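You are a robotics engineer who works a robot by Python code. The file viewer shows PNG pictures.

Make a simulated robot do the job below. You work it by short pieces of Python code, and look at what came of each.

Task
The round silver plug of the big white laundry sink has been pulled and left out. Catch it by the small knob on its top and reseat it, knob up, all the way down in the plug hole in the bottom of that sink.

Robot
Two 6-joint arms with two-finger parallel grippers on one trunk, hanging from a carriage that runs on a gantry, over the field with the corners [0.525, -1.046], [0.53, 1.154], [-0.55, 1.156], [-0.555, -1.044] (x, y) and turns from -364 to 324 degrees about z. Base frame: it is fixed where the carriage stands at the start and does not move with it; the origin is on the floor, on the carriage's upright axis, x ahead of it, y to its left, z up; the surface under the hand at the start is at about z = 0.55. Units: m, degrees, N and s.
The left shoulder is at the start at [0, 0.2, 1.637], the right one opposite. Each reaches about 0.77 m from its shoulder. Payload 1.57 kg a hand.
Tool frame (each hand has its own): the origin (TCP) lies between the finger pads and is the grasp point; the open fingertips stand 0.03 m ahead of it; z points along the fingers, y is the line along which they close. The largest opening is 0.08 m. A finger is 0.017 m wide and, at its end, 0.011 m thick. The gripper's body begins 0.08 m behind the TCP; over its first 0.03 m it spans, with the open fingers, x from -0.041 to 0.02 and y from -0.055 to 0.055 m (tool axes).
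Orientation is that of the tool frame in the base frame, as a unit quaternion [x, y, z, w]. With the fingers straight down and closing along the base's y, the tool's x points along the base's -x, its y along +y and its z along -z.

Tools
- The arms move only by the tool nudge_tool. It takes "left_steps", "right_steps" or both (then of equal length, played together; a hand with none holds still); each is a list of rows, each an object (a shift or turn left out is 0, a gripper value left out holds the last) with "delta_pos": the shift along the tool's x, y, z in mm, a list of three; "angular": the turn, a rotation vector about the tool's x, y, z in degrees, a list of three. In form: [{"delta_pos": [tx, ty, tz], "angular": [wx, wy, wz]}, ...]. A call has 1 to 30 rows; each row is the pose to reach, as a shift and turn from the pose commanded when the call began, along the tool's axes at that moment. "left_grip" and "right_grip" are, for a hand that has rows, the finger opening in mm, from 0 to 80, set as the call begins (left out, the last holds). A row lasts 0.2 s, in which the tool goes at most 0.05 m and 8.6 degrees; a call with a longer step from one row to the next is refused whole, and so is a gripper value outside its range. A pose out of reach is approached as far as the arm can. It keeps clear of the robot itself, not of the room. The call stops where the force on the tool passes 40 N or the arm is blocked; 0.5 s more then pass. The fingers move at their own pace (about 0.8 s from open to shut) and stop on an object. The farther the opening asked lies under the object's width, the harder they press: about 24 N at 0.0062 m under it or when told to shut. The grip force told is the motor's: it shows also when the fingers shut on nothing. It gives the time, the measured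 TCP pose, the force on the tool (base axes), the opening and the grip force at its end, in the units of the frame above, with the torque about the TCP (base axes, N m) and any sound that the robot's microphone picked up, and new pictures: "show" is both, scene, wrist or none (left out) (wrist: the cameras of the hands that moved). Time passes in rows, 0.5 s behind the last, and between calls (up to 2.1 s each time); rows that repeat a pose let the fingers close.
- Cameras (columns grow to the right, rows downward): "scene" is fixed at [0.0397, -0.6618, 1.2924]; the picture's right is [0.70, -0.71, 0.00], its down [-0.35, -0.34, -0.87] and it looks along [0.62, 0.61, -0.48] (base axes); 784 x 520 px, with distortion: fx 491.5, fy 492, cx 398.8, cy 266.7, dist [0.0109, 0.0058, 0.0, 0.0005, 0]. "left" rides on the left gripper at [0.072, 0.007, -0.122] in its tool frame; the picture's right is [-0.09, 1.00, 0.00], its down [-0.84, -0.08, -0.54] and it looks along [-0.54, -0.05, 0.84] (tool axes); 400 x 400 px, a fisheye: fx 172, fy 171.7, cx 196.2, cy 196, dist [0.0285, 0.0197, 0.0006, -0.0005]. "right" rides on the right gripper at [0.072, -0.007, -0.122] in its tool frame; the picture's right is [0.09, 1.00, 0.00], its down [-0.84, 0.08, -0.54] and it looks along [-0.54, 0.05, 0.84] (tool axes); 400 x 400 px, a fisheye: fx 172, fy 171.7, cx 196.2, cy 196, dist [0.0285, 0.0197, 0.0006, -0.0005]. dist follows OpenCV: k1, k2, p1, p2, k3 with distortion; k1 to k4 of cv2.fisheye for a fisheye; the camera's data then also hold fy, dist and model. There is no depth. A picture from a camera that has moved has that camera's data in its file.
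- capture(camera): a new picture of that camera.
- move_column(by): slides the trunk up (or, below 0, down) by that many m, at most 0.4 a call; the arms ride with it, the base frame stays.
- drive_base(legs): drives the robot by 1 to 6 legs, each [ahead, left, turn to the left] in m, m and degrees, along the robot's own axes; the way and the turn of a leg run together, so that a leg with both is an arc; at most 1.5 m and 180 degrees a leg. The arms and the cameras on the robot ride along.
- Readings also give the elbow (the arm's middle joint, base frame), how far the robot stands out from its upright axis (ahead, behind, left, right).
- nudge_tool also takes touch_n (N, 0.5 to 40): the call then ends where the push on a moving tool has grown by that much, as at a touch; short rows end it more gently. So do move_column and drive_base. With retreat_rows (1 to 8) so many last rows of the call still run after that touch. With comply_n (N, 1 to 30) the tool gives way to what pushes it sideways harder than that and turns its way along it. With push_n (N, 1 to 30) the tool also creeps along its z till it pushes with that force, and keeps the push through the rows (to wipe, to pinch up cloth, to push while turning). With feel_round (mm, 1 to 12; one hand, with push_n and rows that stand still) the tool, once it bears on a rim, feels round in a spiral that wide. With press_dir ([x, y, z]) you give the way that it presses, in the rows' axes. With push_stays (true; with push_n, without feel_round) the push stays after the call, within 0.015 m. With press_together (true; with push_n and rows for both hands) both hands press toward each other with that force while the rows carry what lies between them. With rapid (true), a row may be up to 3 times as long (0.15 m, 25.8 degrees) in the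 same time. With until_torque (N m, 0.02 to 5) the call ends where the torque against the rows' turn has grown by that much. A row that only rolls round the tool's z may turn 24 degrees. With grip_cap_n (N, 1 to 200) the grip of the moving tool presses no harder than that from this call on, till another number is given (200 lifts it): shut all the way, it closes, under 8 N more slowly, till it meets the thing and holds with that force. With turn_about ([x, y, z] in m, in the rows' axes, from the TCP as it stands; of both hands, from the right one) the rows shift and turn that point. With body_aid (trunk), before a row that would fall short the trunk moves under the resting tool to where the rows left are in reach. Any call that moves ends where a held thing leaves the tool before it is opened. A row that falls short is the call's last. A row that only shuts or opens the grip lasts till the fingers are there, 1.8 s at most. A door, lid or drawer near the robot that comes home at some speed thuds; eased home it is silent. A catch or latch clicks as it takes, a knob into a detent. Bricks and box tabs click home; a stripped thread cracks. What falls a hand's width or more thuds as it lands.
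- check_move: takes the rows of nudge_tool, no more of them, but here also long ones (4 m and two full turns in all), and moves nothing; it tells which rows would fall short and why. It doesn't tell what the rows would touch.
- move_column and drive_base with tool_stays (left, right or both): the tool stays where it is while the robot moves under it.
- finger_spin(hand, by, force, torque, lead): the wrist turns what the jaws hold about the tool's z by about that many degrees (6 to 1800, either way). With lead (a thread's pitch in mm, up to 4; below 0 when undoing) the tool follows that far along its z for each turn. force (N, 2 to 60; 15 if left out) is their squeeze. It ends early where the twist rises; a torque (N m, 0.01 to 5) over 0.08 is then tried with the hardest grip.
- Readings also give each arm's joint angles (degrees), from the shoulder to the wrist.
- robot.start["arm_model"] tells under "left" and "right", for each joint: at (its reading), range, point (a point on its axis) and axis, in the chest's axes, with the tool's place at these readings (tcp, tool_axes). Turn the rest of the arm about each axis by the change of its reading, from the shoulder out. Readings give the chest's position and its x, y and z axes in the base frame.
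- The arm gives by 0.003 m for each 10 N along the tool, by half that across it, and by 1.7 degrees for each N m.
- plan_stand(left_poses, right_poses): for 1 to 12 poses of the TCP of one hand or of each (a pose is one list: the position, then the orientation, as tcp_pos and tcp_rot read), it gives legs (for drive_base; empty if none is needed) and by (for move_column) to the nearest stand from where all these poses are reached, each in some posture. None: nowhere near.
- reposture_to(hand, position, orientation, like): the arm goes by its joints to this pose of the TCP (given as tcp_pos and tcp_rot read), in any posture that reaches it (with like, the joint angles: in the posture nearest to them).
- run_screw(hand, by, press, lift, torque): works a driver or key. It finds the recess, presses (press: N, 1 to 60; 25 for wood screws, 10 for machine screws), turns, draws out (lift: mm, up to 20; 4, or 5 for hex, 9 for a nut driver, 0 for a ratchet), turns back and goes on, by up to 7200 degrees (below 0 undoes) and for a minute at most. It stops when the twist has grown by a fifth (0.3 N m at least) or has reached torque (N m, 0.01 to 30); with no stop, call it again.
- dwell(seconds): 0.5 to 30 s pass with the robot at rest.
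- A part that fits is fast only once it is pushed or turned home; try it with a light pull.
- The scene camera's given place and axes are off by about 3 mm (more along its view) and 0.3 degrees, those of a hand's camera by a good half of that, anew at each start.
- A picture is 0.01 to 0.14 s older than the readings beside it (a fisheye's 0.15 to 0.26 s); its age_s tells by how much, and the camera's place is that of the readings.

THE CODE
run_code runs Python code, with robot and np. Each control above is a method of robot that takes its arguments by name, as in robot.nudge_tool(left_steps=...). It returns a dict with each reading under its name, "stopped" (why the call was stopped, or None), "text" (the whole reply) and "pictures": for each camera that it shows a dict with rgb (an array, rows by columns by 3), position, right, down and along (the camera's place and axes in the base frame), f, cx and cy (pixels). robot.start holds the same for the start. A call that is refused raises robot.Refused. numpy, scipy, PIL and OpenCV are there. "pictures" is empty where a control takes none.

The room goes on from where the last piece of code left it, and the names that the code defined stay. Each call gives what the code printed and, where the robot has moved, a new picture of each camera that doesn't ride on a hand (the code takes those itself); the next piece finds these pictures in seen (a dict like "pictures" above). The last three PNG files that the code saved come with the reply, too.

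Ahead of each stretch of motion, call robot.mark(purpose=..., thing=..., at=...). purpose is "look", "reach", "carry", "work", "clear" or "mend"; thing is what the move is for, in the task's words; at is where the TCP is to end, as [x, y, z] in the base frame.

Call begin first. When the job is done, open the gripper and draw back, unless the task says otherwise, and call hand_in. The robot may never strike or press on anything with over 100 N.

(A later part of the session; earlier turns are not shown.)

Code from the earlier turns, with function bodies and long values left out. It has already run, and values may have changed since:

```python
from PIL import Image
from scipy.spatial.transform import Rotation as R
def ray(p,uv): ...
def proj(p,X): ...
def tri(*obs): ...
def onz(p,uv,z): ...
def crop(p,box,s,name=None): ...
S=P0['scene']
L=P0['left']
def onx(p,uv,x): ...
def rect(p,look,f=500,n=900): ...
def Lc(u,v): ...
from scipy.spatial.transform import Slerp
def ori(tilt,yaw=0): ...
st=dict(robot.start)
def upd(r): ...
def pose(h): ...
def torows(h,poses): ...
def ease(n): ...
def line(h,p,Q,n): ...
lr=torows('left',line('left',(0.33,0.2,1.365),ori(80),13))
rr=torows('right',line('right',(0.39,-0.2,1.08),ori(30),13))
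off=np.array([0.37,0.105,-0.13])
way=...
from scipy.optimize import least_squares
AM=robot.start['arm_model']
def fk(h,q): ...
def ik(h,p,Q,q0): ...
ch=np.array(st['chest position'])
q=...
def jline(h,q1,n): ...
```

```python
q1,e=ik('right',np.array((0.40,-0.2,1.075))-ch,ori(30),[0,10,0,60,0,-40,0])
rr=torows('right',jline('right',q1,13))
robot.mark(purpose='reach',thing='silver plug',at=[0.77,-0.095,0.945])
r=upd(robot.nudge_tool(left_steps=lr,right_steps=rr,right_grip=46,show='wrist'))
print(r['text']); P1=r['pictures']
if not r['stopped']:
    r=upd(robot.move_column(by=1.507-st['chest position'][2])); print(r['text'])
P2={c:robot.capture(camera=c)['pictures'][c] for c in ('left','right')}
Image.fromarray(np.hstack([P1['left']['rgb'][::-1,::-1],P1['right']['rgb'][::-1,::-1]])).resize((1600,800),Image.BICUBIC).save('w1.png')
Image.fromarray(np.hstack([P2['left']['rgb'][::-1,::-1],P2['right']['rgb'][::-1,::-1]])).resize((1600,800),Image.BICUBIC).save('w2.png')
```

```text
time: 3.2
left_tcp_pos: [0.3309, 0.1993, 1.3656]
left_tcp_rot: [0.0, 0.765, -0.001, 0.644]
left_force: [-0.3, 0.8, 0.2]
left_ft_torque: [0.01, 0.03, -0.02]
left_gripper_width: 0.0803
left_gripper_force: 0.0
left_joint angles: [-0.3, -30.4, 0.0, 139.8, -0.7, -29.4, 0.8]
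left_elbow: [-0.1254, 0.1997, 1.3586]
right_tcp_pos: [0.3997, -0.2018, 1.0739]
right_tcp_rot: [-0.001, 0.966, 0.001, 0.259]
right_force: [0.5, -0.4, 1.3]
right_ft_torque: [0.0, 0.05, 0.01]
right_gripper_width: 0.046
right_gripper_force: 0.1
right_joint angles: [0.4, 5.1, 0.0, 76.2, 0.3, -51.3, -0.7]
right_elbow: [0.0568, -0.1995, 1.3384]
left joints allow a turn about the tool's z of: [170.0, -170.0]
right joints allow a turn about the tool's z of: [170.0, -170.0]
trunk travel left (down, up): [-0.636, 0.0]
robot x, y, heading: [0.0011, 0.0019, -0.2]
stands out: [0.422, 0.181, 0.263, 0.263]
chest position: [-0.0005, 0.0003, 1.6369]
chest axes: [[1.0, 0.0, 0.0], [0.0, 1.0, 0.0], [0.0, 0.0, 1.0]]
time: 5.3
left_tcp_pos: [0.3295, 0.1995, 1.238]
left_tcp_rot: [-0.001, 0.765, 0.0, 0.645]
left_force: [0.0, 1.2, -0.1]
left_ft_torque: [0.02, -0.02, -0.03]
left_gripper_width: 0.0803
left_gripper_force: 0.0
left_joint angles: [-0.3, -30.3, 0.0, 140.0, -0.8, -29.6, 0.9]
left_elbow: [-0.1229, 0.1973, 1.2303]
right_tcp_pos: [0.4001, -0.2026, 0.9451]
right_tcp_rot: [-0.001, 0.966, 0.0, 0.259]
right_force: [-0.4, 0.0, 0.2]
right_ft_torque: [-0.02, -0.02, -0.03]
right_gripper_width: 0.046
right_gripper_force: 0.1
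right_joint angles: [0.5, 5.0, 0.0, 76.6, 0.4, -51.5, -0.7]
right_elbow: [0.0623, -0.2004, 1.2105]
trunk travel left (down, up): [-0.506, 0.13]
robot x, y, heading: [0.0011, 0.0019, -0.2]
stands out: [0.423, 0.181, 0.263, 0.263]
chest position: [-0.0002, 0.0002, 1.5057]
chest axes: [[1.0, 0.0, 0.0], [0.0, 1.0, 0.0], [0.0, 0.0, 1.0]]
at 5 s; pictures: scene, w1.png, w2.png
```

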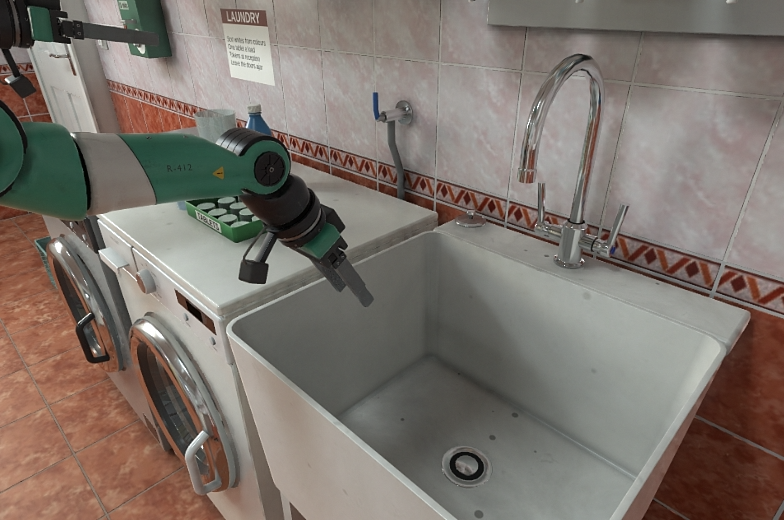

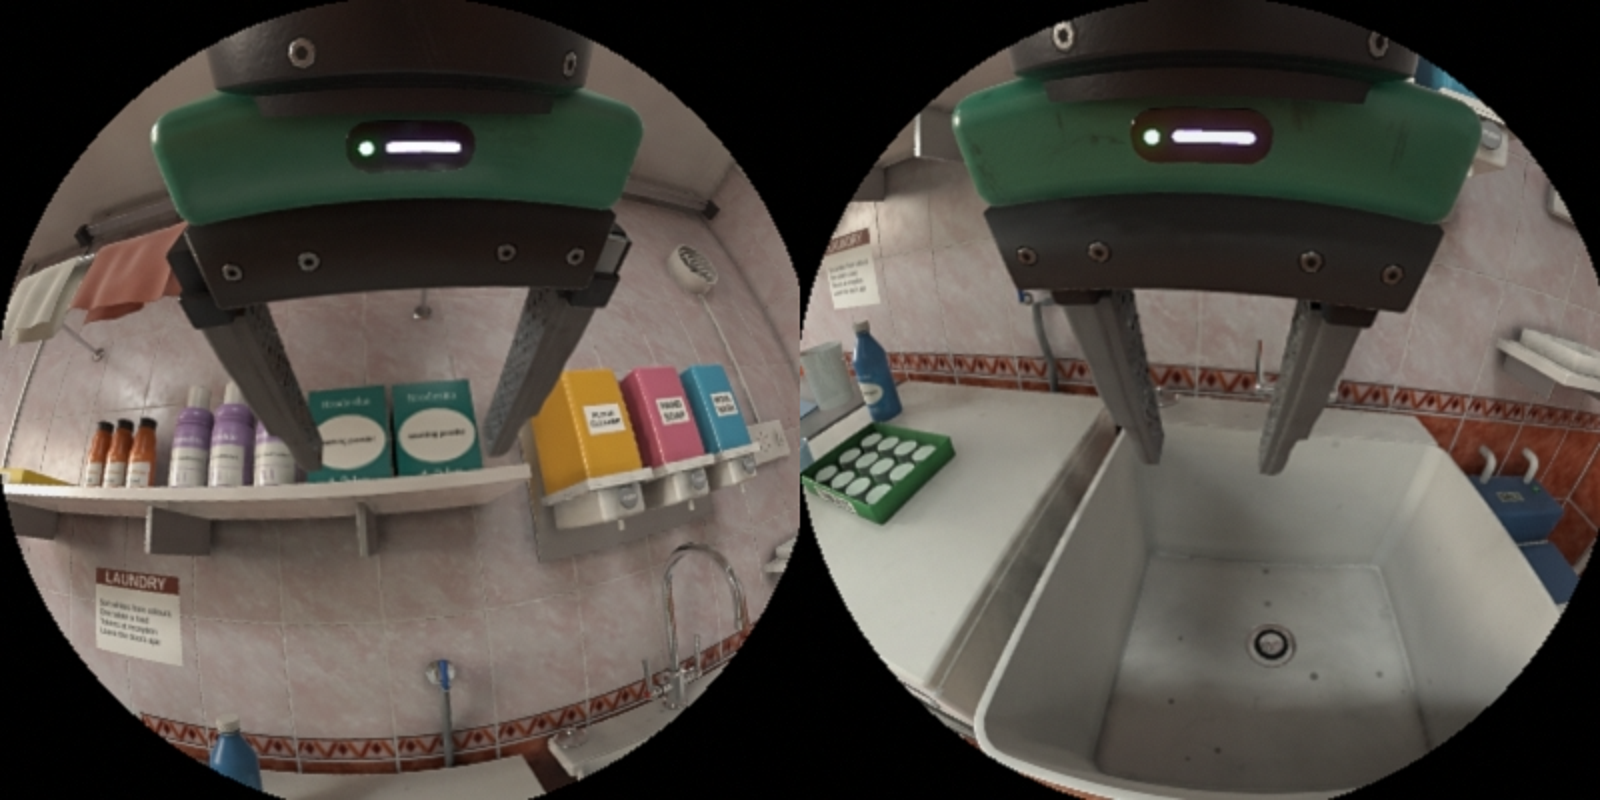

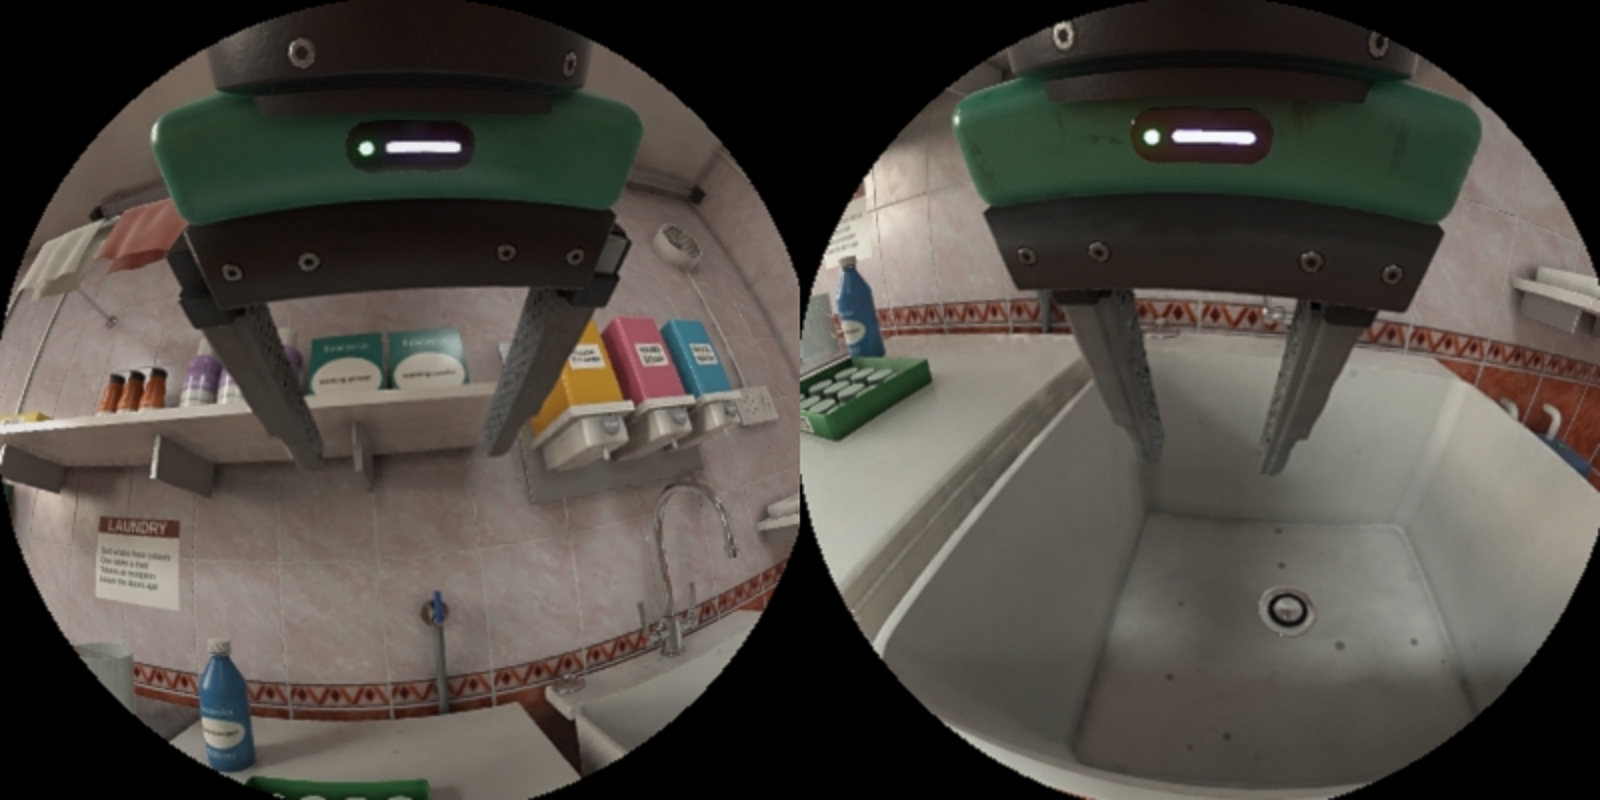

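```python
def W(u,v): return (399.5-(u%800)/2,399.5-v/2)
print('bracket front bottom',tri((P1['left'],W(363,556)),(P2['left'],W(358,472))))
print('bracket front top',tri((P1['left'],W(362,503)),(P2['left'],W(356,422))))
print('bracket2 front bottom',tri((P1['left'],W(148,552)),(P2['left'],W(154,478))))
print('bottle cap',tri((P1['left'],W(229,720)),(P2['left'],W(219,641)),(seen['scene'],(254,106))))
print('knob',tri((P1['left'],W(570,731)),(P2['left'],W(569,677)),(S,(470.3,212.2))))
print('hole',tri((P1['right'],W(1271,644)),(P2['right'],W(1287,609)),(S,(466.5,465.6))))
for x in (0.6,0.62,0.64,0.66): print(x,onx(P1['left'],W(362,486),x),onx(P2['left'],W(356,397),x))
def cropr(p,c,half,s,name=None):
    u,v=int(round(c[0])),int(round(c[1])); box=(u-half,v-half,u+half,v+half); return crop(p,box,s,name),box
ims=[]
for p in (P1['left'],P2['left'],P1['right'],P2['right']):
    im,b=cropr(p,proj(p,[0.835,-0.095,0.875])[0],16,12); ims.append(np.array(im)); print(b)
Image.fromarray(np.hstack(ims)).save('a.png')
ims=[]
for p in (P1['right'],P2['right']):
    im,b=cropr(p,proj(p,[0.55,-0.329,0.555])[0],20,16); ims.append(np.array(im)); print(b)
Image.fromarray(np.hstack(ims)).save('b.png')
```

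```text
bracket front bottom (array([0.7192, 0.2634, 1.3051]), [0.0007, 0.0007])
bracket front top (array([0.7077, 0.2602, 1.3836]), [0.0009, 0.0009])
bracket2 front bottom (array([0.7076, 0.6304, 1.3056]), [0.0014, 0.0014])
bottle cap (array([0.6941, 0.4859, 1.0483]), [0.0011, 0.0007, 0.0011])
knob (array([ 0.8477, -0.0848,  0.8813]), [0.003, 0.0044, 0.0015])
hole (array([ 0.5492, -0.3281,  0.5528]), [0.0023, 0.0017, 0.0034])
0.6 [0.6    0.247  1.3898] [0.6    0.2484 1.3768]
0.62 [0.62   0.249  1.3934] [0.62   0.2505 1.3862]
0.64 [0.64  0.251 1.397] [0.64   0.2526 1.3956]
0.66 [0.66   0.253  1.4007] [0.66   0.2547 1.405 ]
(94, 16, 126, 48)
(96, 44, 128, 76)
(203, 187, 235, 219)
(203, 221, 235, 253)
(143, 58, 183, 98)
(136, 76, 176, 116)
at 5 s; pictures: a.png, b.png
```

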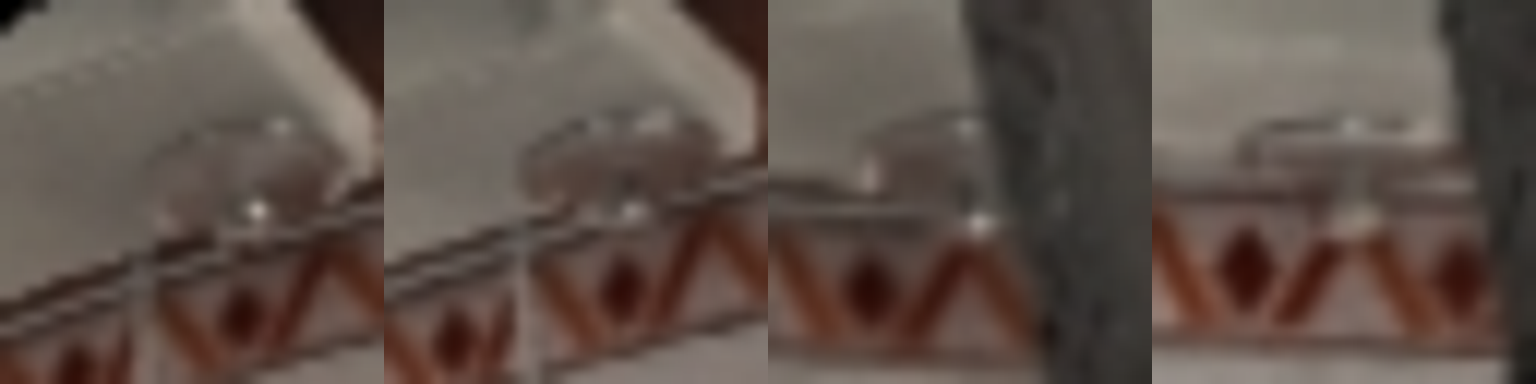

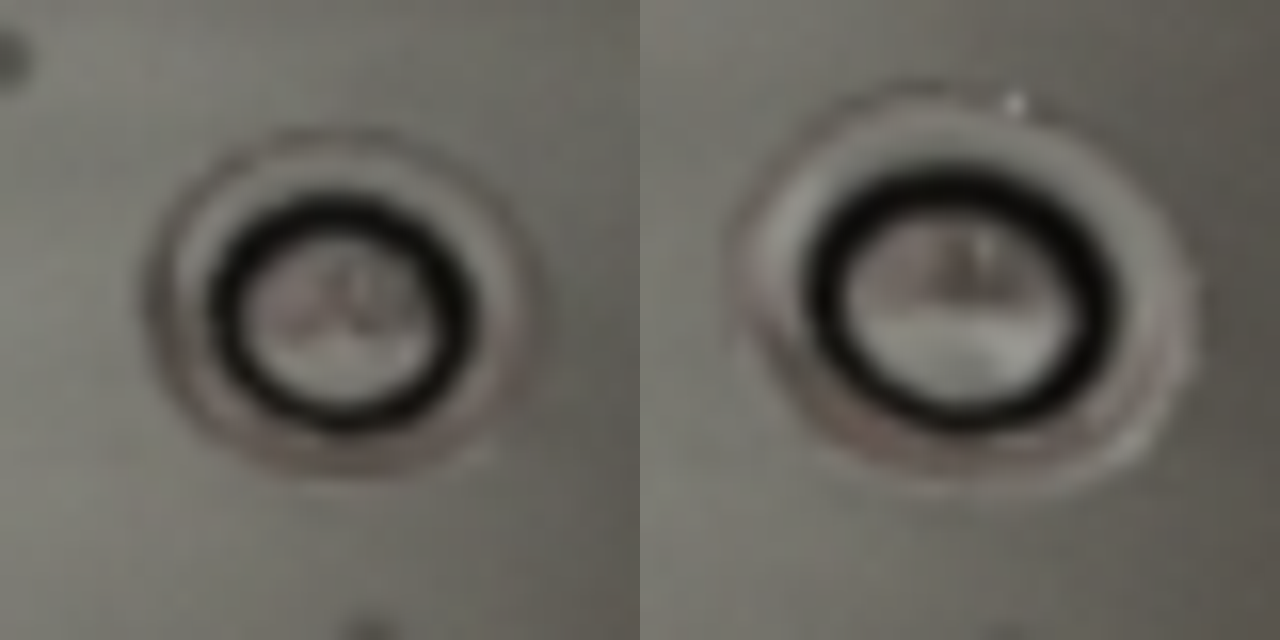

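```python
robot.mark(purpose='reach',thing='silver plug',at=[0.778,-0.089,0.945])
r=upd(robot.drive_base(legs=[[0.378,0.113,0]])); print(r['text'])
P3={c:robot.capture(camera=c)['pictures'][c] for c in ('left','right','scene')}
Image.fromarray(np.hstack([P3['left']['rgb'][::-1,::-1],P3['right']['rgb'][::-1,::-1]])).resize((1600,800),Image.BICUBIC).save('w2.png')
print(cropr(P3['right'],proj(P3['right'],[0.843,-0.088,0.87])[0],45,12,'a.png')[1])
```

```text
time: 8.1
left_tcp_pos: [0.7176, 0.3133, 1.2366]
left_tcp_rot: [-0.003, 0.765, 0.002, 0.643]
left_force: [0.3, -0.1, 0.4]
left_ft_torque: [-0.01, 0.01, -0.01]
left_gripper_width: 0.0803
left_gripper_force: 0.0
left_joint angles: [-0.4, -30.3, 0.0, 139.8, -0.9, -29.4, 0.9]
left_elbow: [0.2636, 0.315, 1.2289]
right_tcp_pos: [0.7891, -0.0884, 0.9447]
right_tcp_rot: [-0.003, 0.966, 0.001, 0.259]
right_force: [-0.4, 0.2, -0.1]
right_ft_torque: [-0.01, 0.01, -0.01]
right_gripper_width: 0.046
right_gripper_force: 0.1
right_joint angles: [0.5, 5.1, 0.0, 76.3, 0.4, -51.4, -0.7]
right_elbow: [0.4485, -0.0873, 1.2075]
trunk travel left (down, up): [-0.506, 0.13]
robot x, y, heading: [0.3907, 0.1127, 0.4]
stands out: [0.422, 0.181, 0.263, 0.263]
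chest position: [0.3886, 0.1116, 1.5071]
chest axes: [[1.0, 0.0051, 0.0], [-0.0051, 1.0, 0.0], [0.0, 0.0, 1.0]]
(150, 114, 240, 204)
at 8 s; pictures: scene, w2.png, a.png
```

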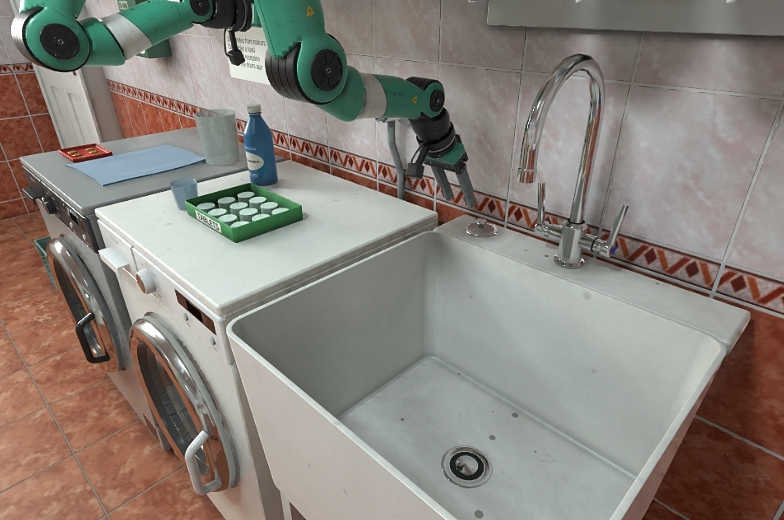

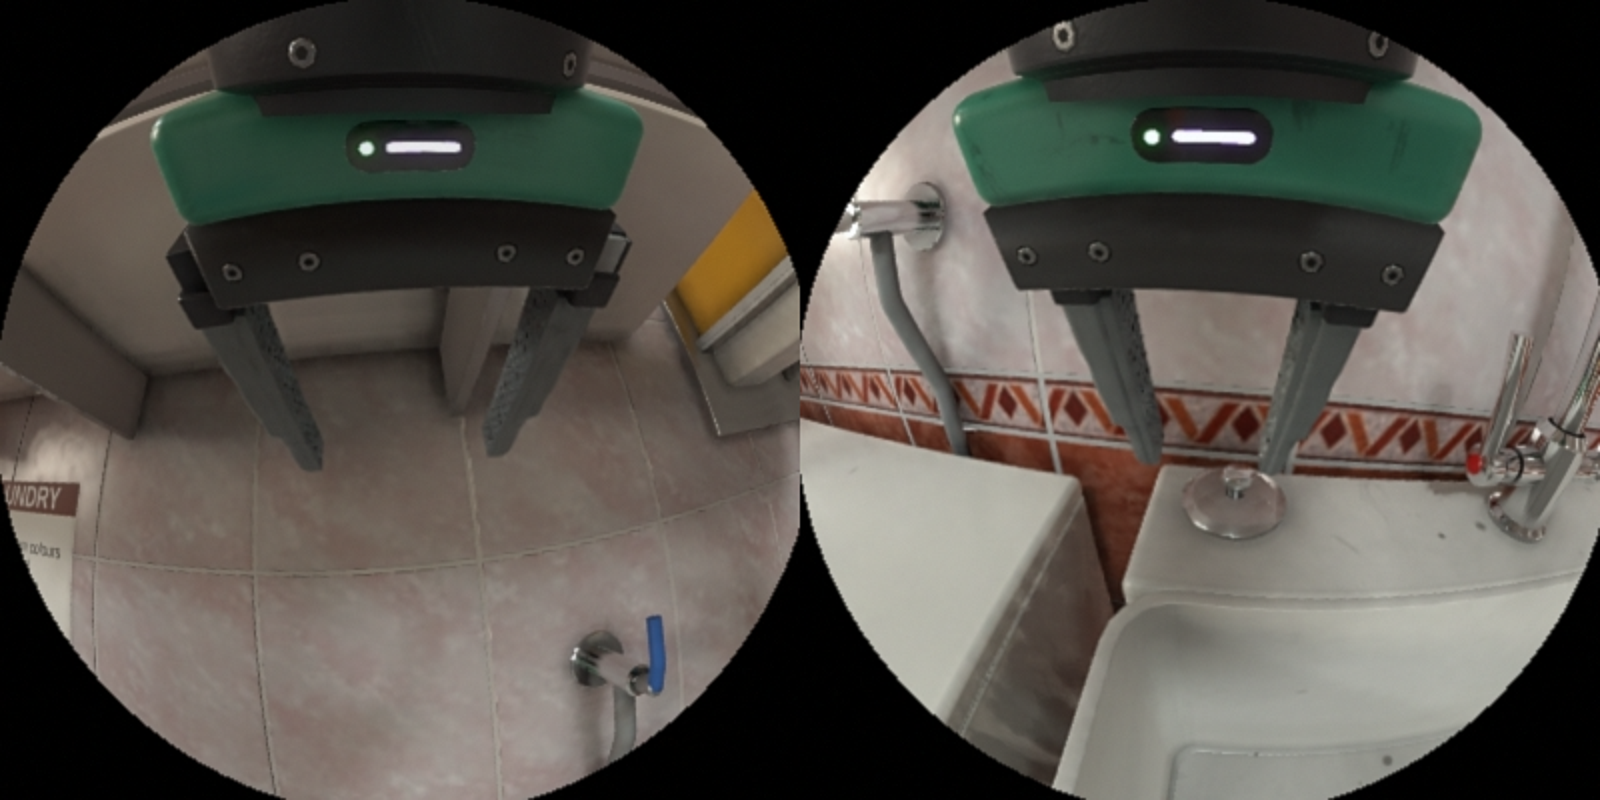

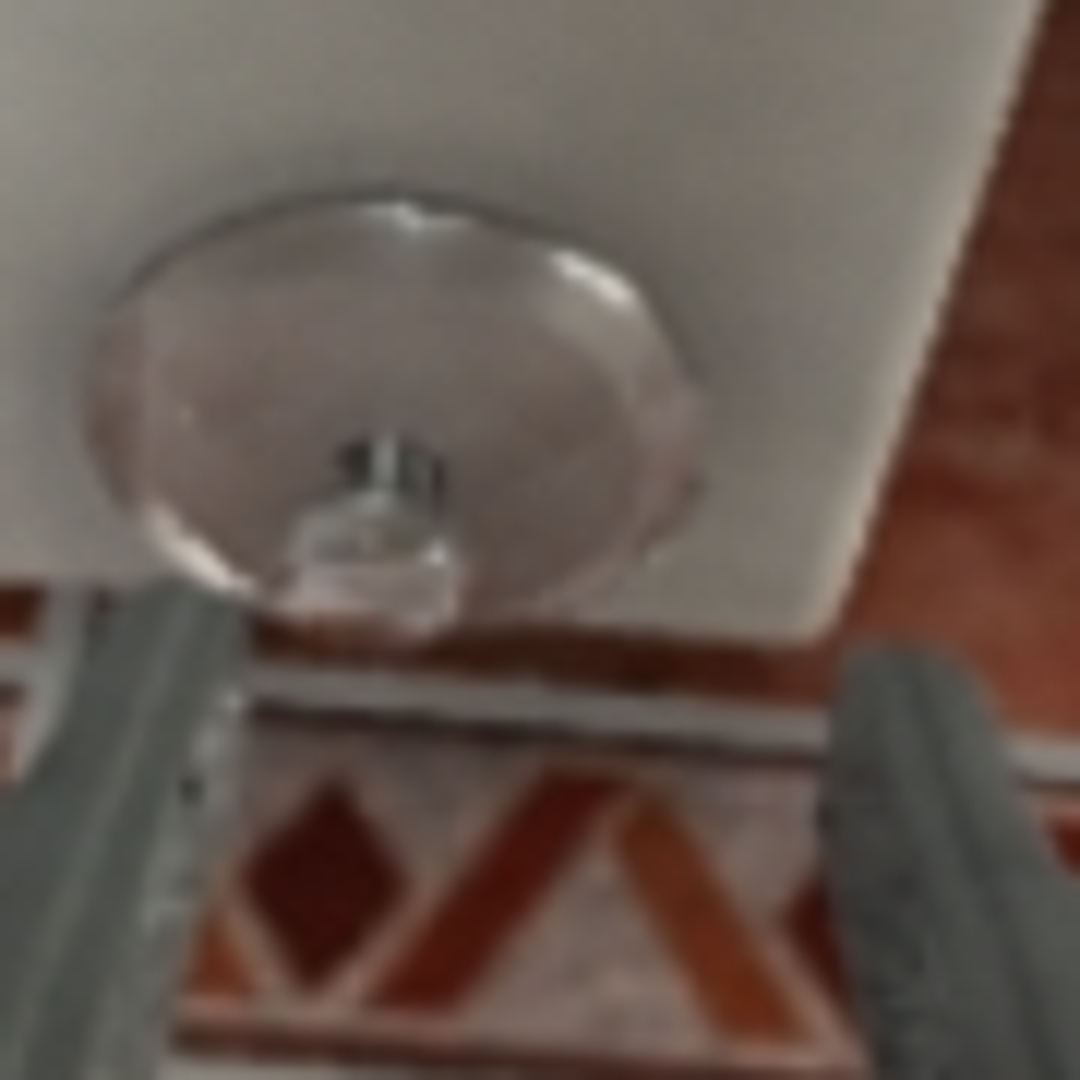

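```python
def avg(c,n=6):
    ps=[robot.capture(camera=c)['pictures'][c] for _ in range(n)]
    p=dict(ps[-1]); p['rgb']=np.mean([x['rgb'] for x in ps],0).round().astype(np.uint8); return p
P4={c:avg(c) for c in ('left','right','scene')}
box=(435,180,515,250)
Image.fromarray(np.hstack([np.array(crop(p,box,10)) for p in (S,P4['scene'])])).save('b.png')
crop(P4['right'],(150,114,240,204),12,'a.png')
print({k:v for k,v in P4['right'].items() if k!='rgb'})
p,Q=pose('right')
tips=np.array([p+Q.apply([x,y,0.03]) for y in (-0.034,-0.023,0.023,0.034) for x in (-0.0085,0.0085)])
print(((proj(P4['right'],tips)+.5-[150,114])*12).round())
print(((proj(P4['scene'],tips)+.5-box[:2])*10+[800,0]).round())
print(proj(P4['left'],[0.83,-0.105,0.87]))
```

```text
{'position': array([ 0.6682, -0.0948,  1.0141]), 'right': array([-0.0882,  0.995 , -0.0474]), 'down': array([0.4531, 0.0825, 0.8877]), 'along': array([ 0.8871,  0.0568, -0.4581]), 'f': 172.0, 'cx': 196.2, 'cy': 196.0, 'fy': 171.7, 'dist': array([ 0.0285,  0.0197,  0.0006, -0.0005]), 'model': 'fisheye', 'age_s': 0.223}
[[128. 770.]
 [128. 579.]
 [260. 780.]
 [266. 589.]
 [814. 827.]
 [847. 640.]
 [943. 839.]
 [981. 654.]]
[[1212.  242.]
 [1165.  302.]
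 [1168.  228.]
 [1121.  287.]
 [ 990.  172.]
 [ 943.  229.]
 [ 949.  158.]
 [ 902.  215.]]
[[-9.39388423 33.97014325]]
at 8 s; pictures: b.png, a.png
```

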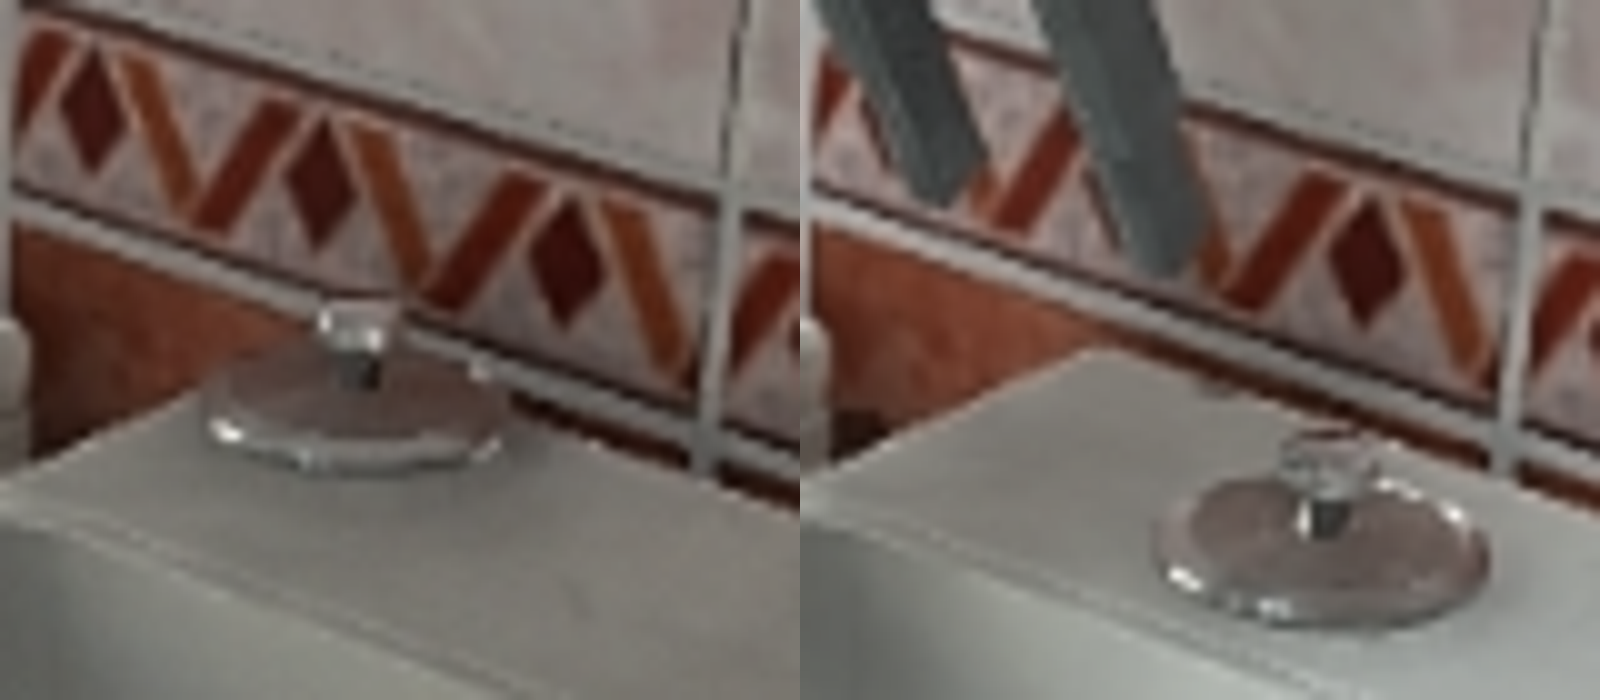

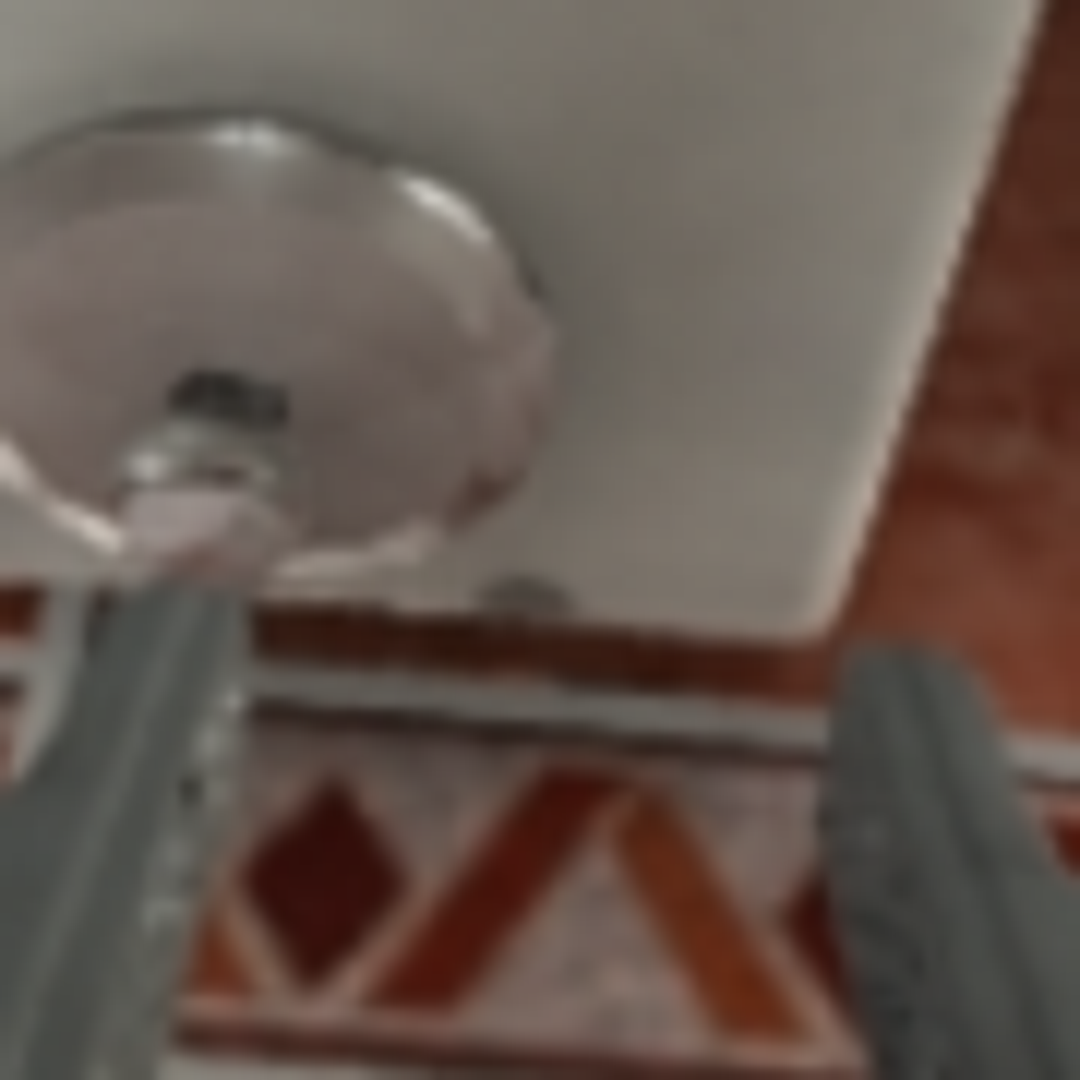

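```python
P5={c:avg(c) for c in ('right','scene')}
print(robot.capture(camera='scene')['text'][:300])
box=(462,210,514,252)
Image.fromarray(np.hstack([np.array(crop(p,box,15)) for p in (P4['scene'],P5['scene'])])).save('b.png')
b2=(130,110,206,176)
Image.fromarray(np.hstack([np.array(crop(p,b2,10)) for p in (P4['right'],P5['right'])])).save('a.png')
for c in P5: print(np.abs(P5[c]['rgb'].astype(int)-P4[c]['rgb']).max())
```

```text
taken
8
3
at 8 s; pictures: b.png, a.png
```

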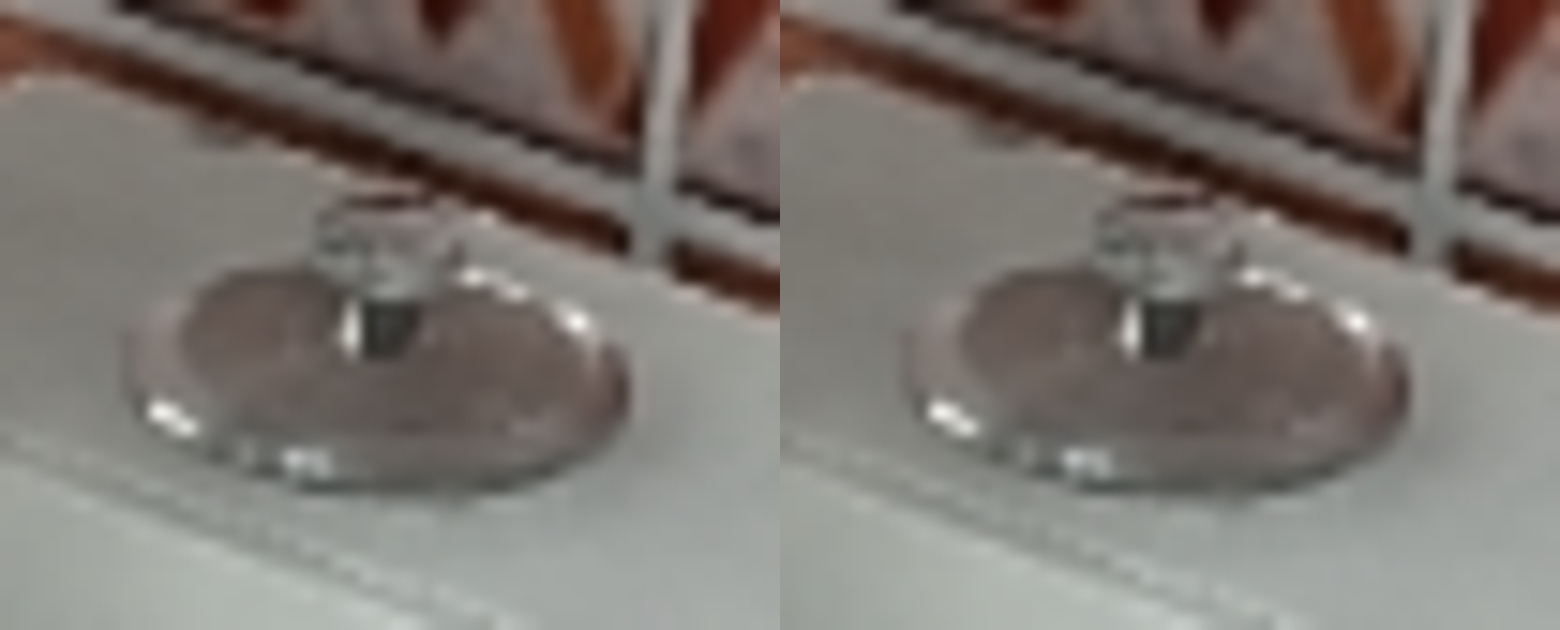

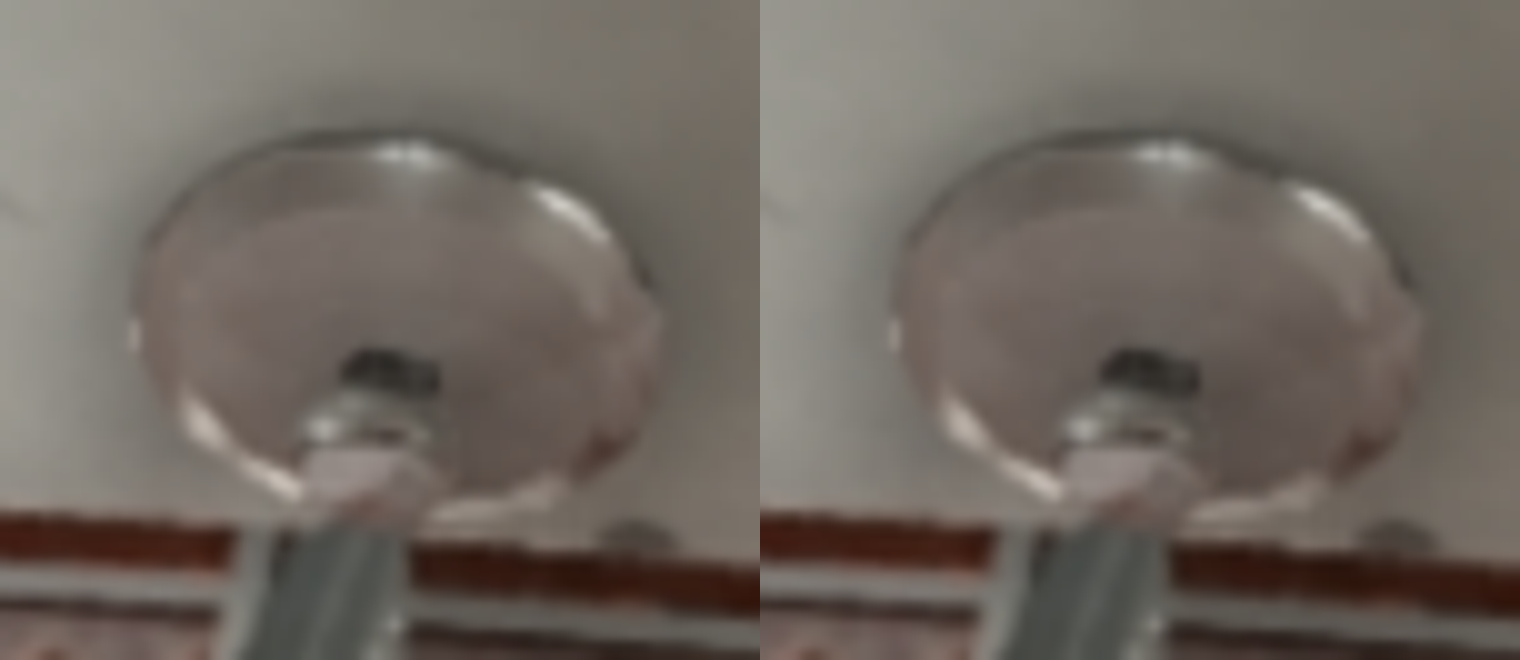

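```python
Sc=dict(P5['scene']);Sc['cy']-=1.0;Sc['cx']-=0.1
Wc=dict(P5['right']);Wc['cx']-=0.7;Wc['cy']+=0.3
def s_(u,v): return (462+u/15-.5,210+v/15-.5)
def w_(u,v): return (130+u/10-.5,110+v/10-.5)
for a,b in ((P5['scene'],P5['right']),(Sc,Wc)):
    print('knob',tri((a,s_(387,246)),(b,w_(370,463))),'spot',tri((a,s_(213,128)),(b,w_(638,538))),'corner',tri((a,s_(48,70)),(b,(150+825/12-.5,114+638/12-.5))))
    es=[(128,365),(150,425),(230,470),(330,487),(430,490),(520,478),(600,438),(632,388),(590,320),(510,280),(240,268),(165,305)]
    ew=[(132,320),(152,245),(220,178),(300,145),(400,138),(480,158),(560,190),(625,255),(664,335),(648,415),(590,478),(520,510),(460,520),(280,498),(200,440),(160,385)]
    def f(x):
        out=[]
        for p,e,g,wt in ((a,es,s_,.4),(b,ew,w_,1)):
            for uv in e:
                o,d=ray(p,g(*uv)); X=o+d*(x[2]-o[2])/d[2]; out.append(wt*(np.hypot(*(X-x[:3])[:2])-x[3])*1000)
        return out
    s=least_squares(f,[0.82,-0.12,0.868,0.032]); print(s.x.round(4),np.std(s.fun))
    cx_=s.x[0]
    print('neck base front',onx(b,w_(392,348),cx_-0.005),'head front bottom',onx(b,w_(380,392),cx_-0.008),'head top front',onx(b,w_(372,447),cx_-0.008),'head top centre',onx(b,w_(368,490),cx_))
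    print('head width',onx(b,w_(296,470),cx_),onx(b,w_(443,480),cx_))
```

```text
knob (array([ 0.8522, -0.1273,  0.8618]), [0.0011, 0.0011]) spot (array([ 0.8608, -0.0896,  0.8653]), [0.0018, 0.0018]) corner (array([ 0.8699, -0.0524,  0.8604]), [0.0022, 0.0022])
[ 0.8476 -0.1259  0.8437  0.0384] 1.1789896477760973
neck base front [ 0.8426 -0.1255  0.8473] head front bottom [ 0.8396 -0.1254  0.8584] head top front [ 0.8396 -0.125   0.8682] head top centre [ 0.8476 -0.1259  0.869 ]
head width [ 0.8476 -0.1361  0.8664] [ 0.8476 -0.1161  0.8663]
knob (array([ 0.8542, -0.1267,  0.859 ]), [0.0007, 0.0007]) spot (array([ 0.8635, -0.0885,  0.8621]), [0.0014, 0.0014]) corner (array([ 0.8735, -0.0504,  0.8565]), [0.002, 0.002])
[ 0.8501 -0.1254  0.8405  0.0389] 1.1035407076339643
neck base front [ 0.8451 -0.125   0.8442] head front bottom [ 0.8421 -0.125   0.8555] head top front [ 0.8421 -0.1246  0.8655] head top centre [ 0.8501 -0.1254  0.8664]
head width [ 0.8501 -0.1358  0.8637] [ 0.8501 -0.1155  0.8636]
at 8 s; pictures: none, as the robot has not moved
```

```python
robot.mark(purpose='look',thing='silver plug',at=st['right_tcp_pos'])
r=upd(robot.dwell(seconds=0.6)); print(r['text'])
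P6={c:avg(c) for c in ('right','scene')}
crop(P6['scene'],(462,210,532,266),15,'b.png'); crop(P6['right'],(100,80,206,176),10,'a.png')
```

```text
time: 8.9
left_tcp_pos: [0.7178, 0.3133, 1.2365]
left_tcp_rot: [-0.003, 0.766, 0.001, 0.643]
left_force: [0.6, -0.4, 0.3]
left_mean force: [-0.22, -0.01, 0.24]
left_ft_torque: [-0.04, 0.04, -0.04]
left_gripper_width: 0.0803
left_gripper_force: 0.1
left_joint angles: [-0.4, -30.4, 0.0, 139.8, -0.9, -29.3, 1.0]
left_elbow: [0.2636, 0.315, 1.2289]
right_tcp_pos: [0.7896, -0.0882, 0.9447]
right_tcp_rot: [-0.003, 0.966, 0.001, 0.259]
right_force: [-0.3, -0.2, 0.0]
right_mean force: [0.01, 0.3, 0.01]
right_ft_torque: [-0.01, 0.05, 0.0]
right_gripper_width: 0.046
right_gripper_force: 0.0
right_joint angles: [0.5, 5.1, 0.0, 76.3, 0.4, -51.4, -0.7]
right_elbow: [0.4475, -0.0863, 1.2067]
trunk travel left (down, up): [-0.506, 0.13]
robot x, y, heading: [0.3911, 0.1129, 0.4]
stands out: [0.422, 0.181, 0.263, 0.263]
chest position: [0.389, 0.1118, 1.5071]
chest axes: [[1.0, 0.0051, 0.0], [-0.0051, 1.0, 0.0], [0.0, 0.0, 1.0]]
at 9 s; pictures: scene, b.png, a.png
```

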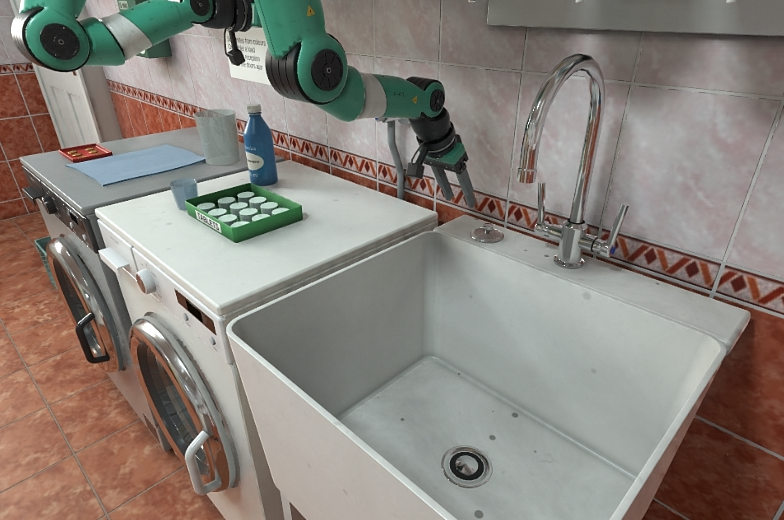

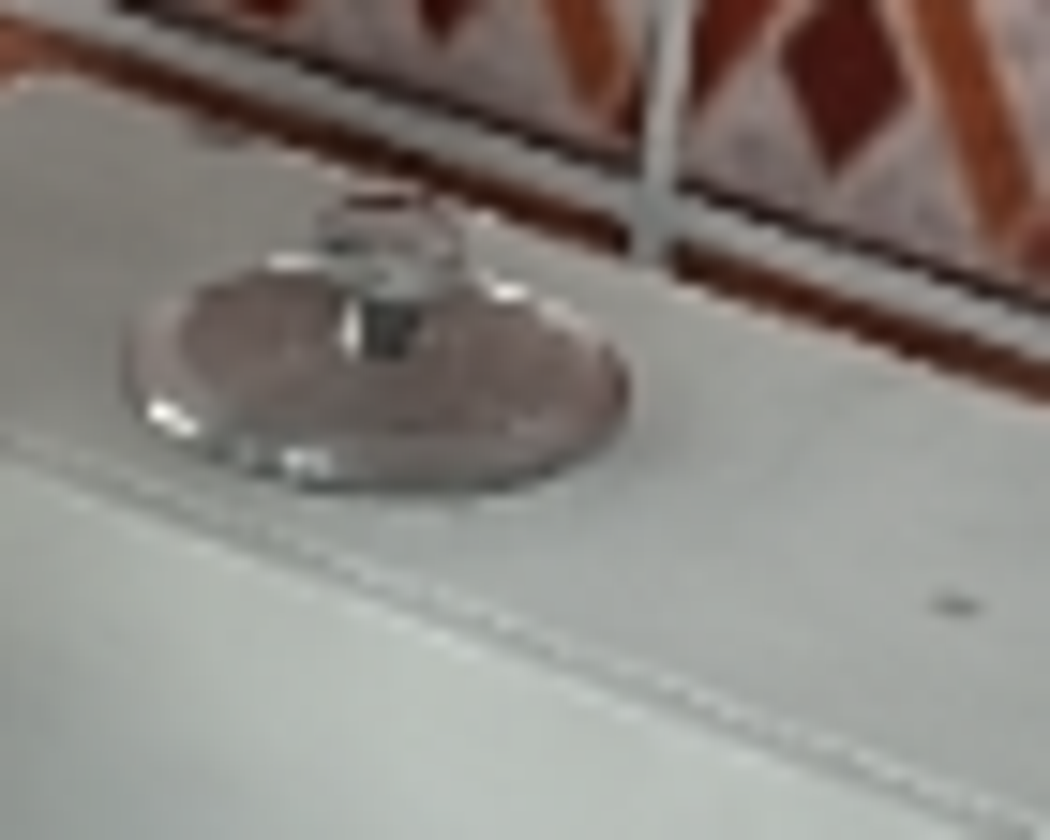

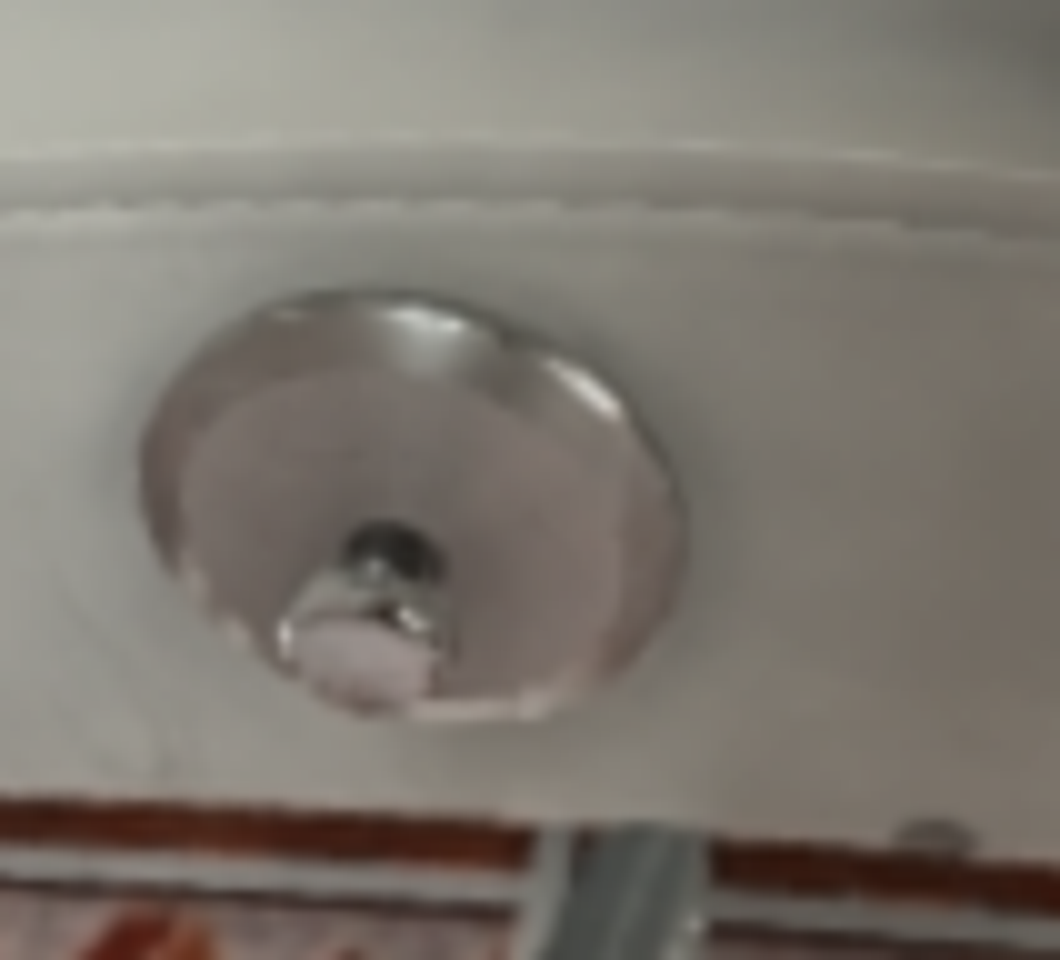

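```python
Sc=dict(P6['scene']);Sc['cy']-=1.0;Sc['cx']-=0.1
Wc=dict(P6['right']);Wc['cx']-=0.7;Wc['cy']+=0.3
def w_(u,v): return (100+u/10-.5,80+v/10-.5)
for a,b in ((P6['scene'],P6['right']),(Sc,Wc)):
    print('knob',tri((a,s_(390,246)),(b,w_(362,640))),'spot',tri((a,s_(213,128)),(b,w_(936,838))))
    ew=[(138,470),(165,395),(230,325),(300,297),(380,294),(470,320),(560,358),(630,410),(675,480),(688,545),(660,630),(600,690),(540,718),(450,722),(300,685),(230,640),(165,560)]
    def f(x):
        out=[]
        for p,e,g,wt in ((a,es,s_,.4),(b,ew,w_,1)):
            for uv in e:
                o,d=ray(p,g(*uv)); X=o+d*(x[2]-o[2])/d[2]; out.append(wt*(np.hypot(*(X-x[:3])[:2])-x[3])*1000)
        return out
    s=least_squares(f,[0.82,-0.12,0.868,0.032]); print(s.x.round(4),np.std(s.fun))
    cx_=s.x[0]
    print('neck base front',onx(b,w_(395,520),cx_-0.005),'head front bottom',onx(b,w_(378,565),cx_-0.008),'head top front',onx(b,w_(368,620),cx_-0.008),'head top centre',onx(b,w_(360,668),cx_))
    print('head width',onx(b,w_(278,635),cx_),onx(b,w_(446,665),cx_))
    print('top flat',onx(b,w_(182,500),cx_),onx(b,w_(622,580),cx_))
```

```text
knob (array([ 0.8074, -0.1568,  0.885 ]), [0.0017, 0.0017]) spot (array([ 0.8607, -0.0897,  0.8655]), [0.0016, 0.0016])
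[ 0.8058 -0.1551  0.8669  0.0338] 0.9946092863621729
neck base front [ 0.8008 -0.155   0.8697] head front bottom [ 0.7978 -0.1537  0.8804] head top front [ 0.7978 -0.1526  0.8888] head top centre [ 0.8058 -0.1552  0.8885]
head width [ 0.8058 -0.1662  0.8839] [ 0.8058 -0.1455  0.8875]
top flat [ 0.8058 -0.1859  0.8612] [ 0.8058 -0.1284  0.8728]
knob (array([ 0.8087, -0.1567,  0.8827]), [0.0013, 0.0013]) spot (array([ 0.8635, -0.0886,  0.8623]), [0.0012, 0.0012])
[ 0.8076 -0.1552  0.8643  0.0342] 0.8454155729161071
neck base front [ 0.8026 -0.1552  0.8672] head front bottom [ 0.7996 -0.1539  0.878 ] head top front [ 0.7996 -0.1527  0.8866] head top centre [ 0.8076 -0.1553  0.8863]
head width [ 0.8076 -0.1664  0.8816] [ 0.8076 -0.1455  0.8853]
top flat [ 0.8076 -0.1863  0.8586] [ 0.8076 -0.1281  0.8704]
at 9 s; pictures: none, as the robot has not moved
```

```python
print('lever',tri((S,(541.5,183)),(P3['right'],W(1522,335))))
def bez(h,ctrl,Q,n):
    from math import comb
    p0,R0=pose(h); C=np.array([p0]+list(ctrl)); m=len(C)-1; sl=Slerp([0,1],R.concatenate([R0,Q]))
    return [(sum(comb(m,i)*s**i*(1-s)**(m-i)*C[i] for i in range(m+1)),sl(min(s,1))) for s in ease(n)]
def show(r,h='right'):
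    print('\n'.join(l for l in r['text'].split('\n') if not l.startswith(('left','stands','chest axes','right joints allow'))))
K=np.array([0.8066,-0.1552,0.884]); Qg=ori(30,-9); G=K-Qg.apply([0,0,0.0225])
rows=torows('right',bez('right',[(0.789,-0.135,0.943),(0.790,-0.153,0.935),G],Qg,7))
c=robot.check_move(right_steps=rows)['text'];print(G,c)
if 'every row' in c:
    robot.mark(purpose='reach',thing='knob of the silver plug',at=G.round(4).tolist())
    r=upd(robot.nudge_tool(right_steps=rows)); show(r)
    P7={c:avg(c) for c in ('right','scene')}
    crop(P7['scene'],(450,195,520,255),15,'b.png'); crop(P7['right'],(145,115,245,215),10,'a.png')
```

```text
lever (array([ 0.8221, -0.2531,  0.995 ]), [0.0009, 0.0009])
[ 0.79548851 -0.15344011  0.90348557] every row is in reach
time: 10.7
right_tcp_pos: [0.7931, -0.154, 0.9038]
right_tcp_rot: [0.075, 0.963, -0.022, 0.259]
right_force: [0.7, 0.4, -0.2]
right_ft_torque: [0.01, -0.02, -0.03]
right_gripper_width: 0.046
right_gripper_force: 0.1
right_joint angles: [9.6, 10.9, 0.0, 57.6, 0.1, -38.3, -0.5]
right_elbow: [0.4794, -0.102, 1.215]
trunk travel left (down, up): [-0.506, 0.13]
robot x, y, heading: [0.3911, 0.1129, 0.4]
chest position: [0.389, 0.1118, 1.5071]
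at 11 s; pictures: scene, b.png, a.png
```

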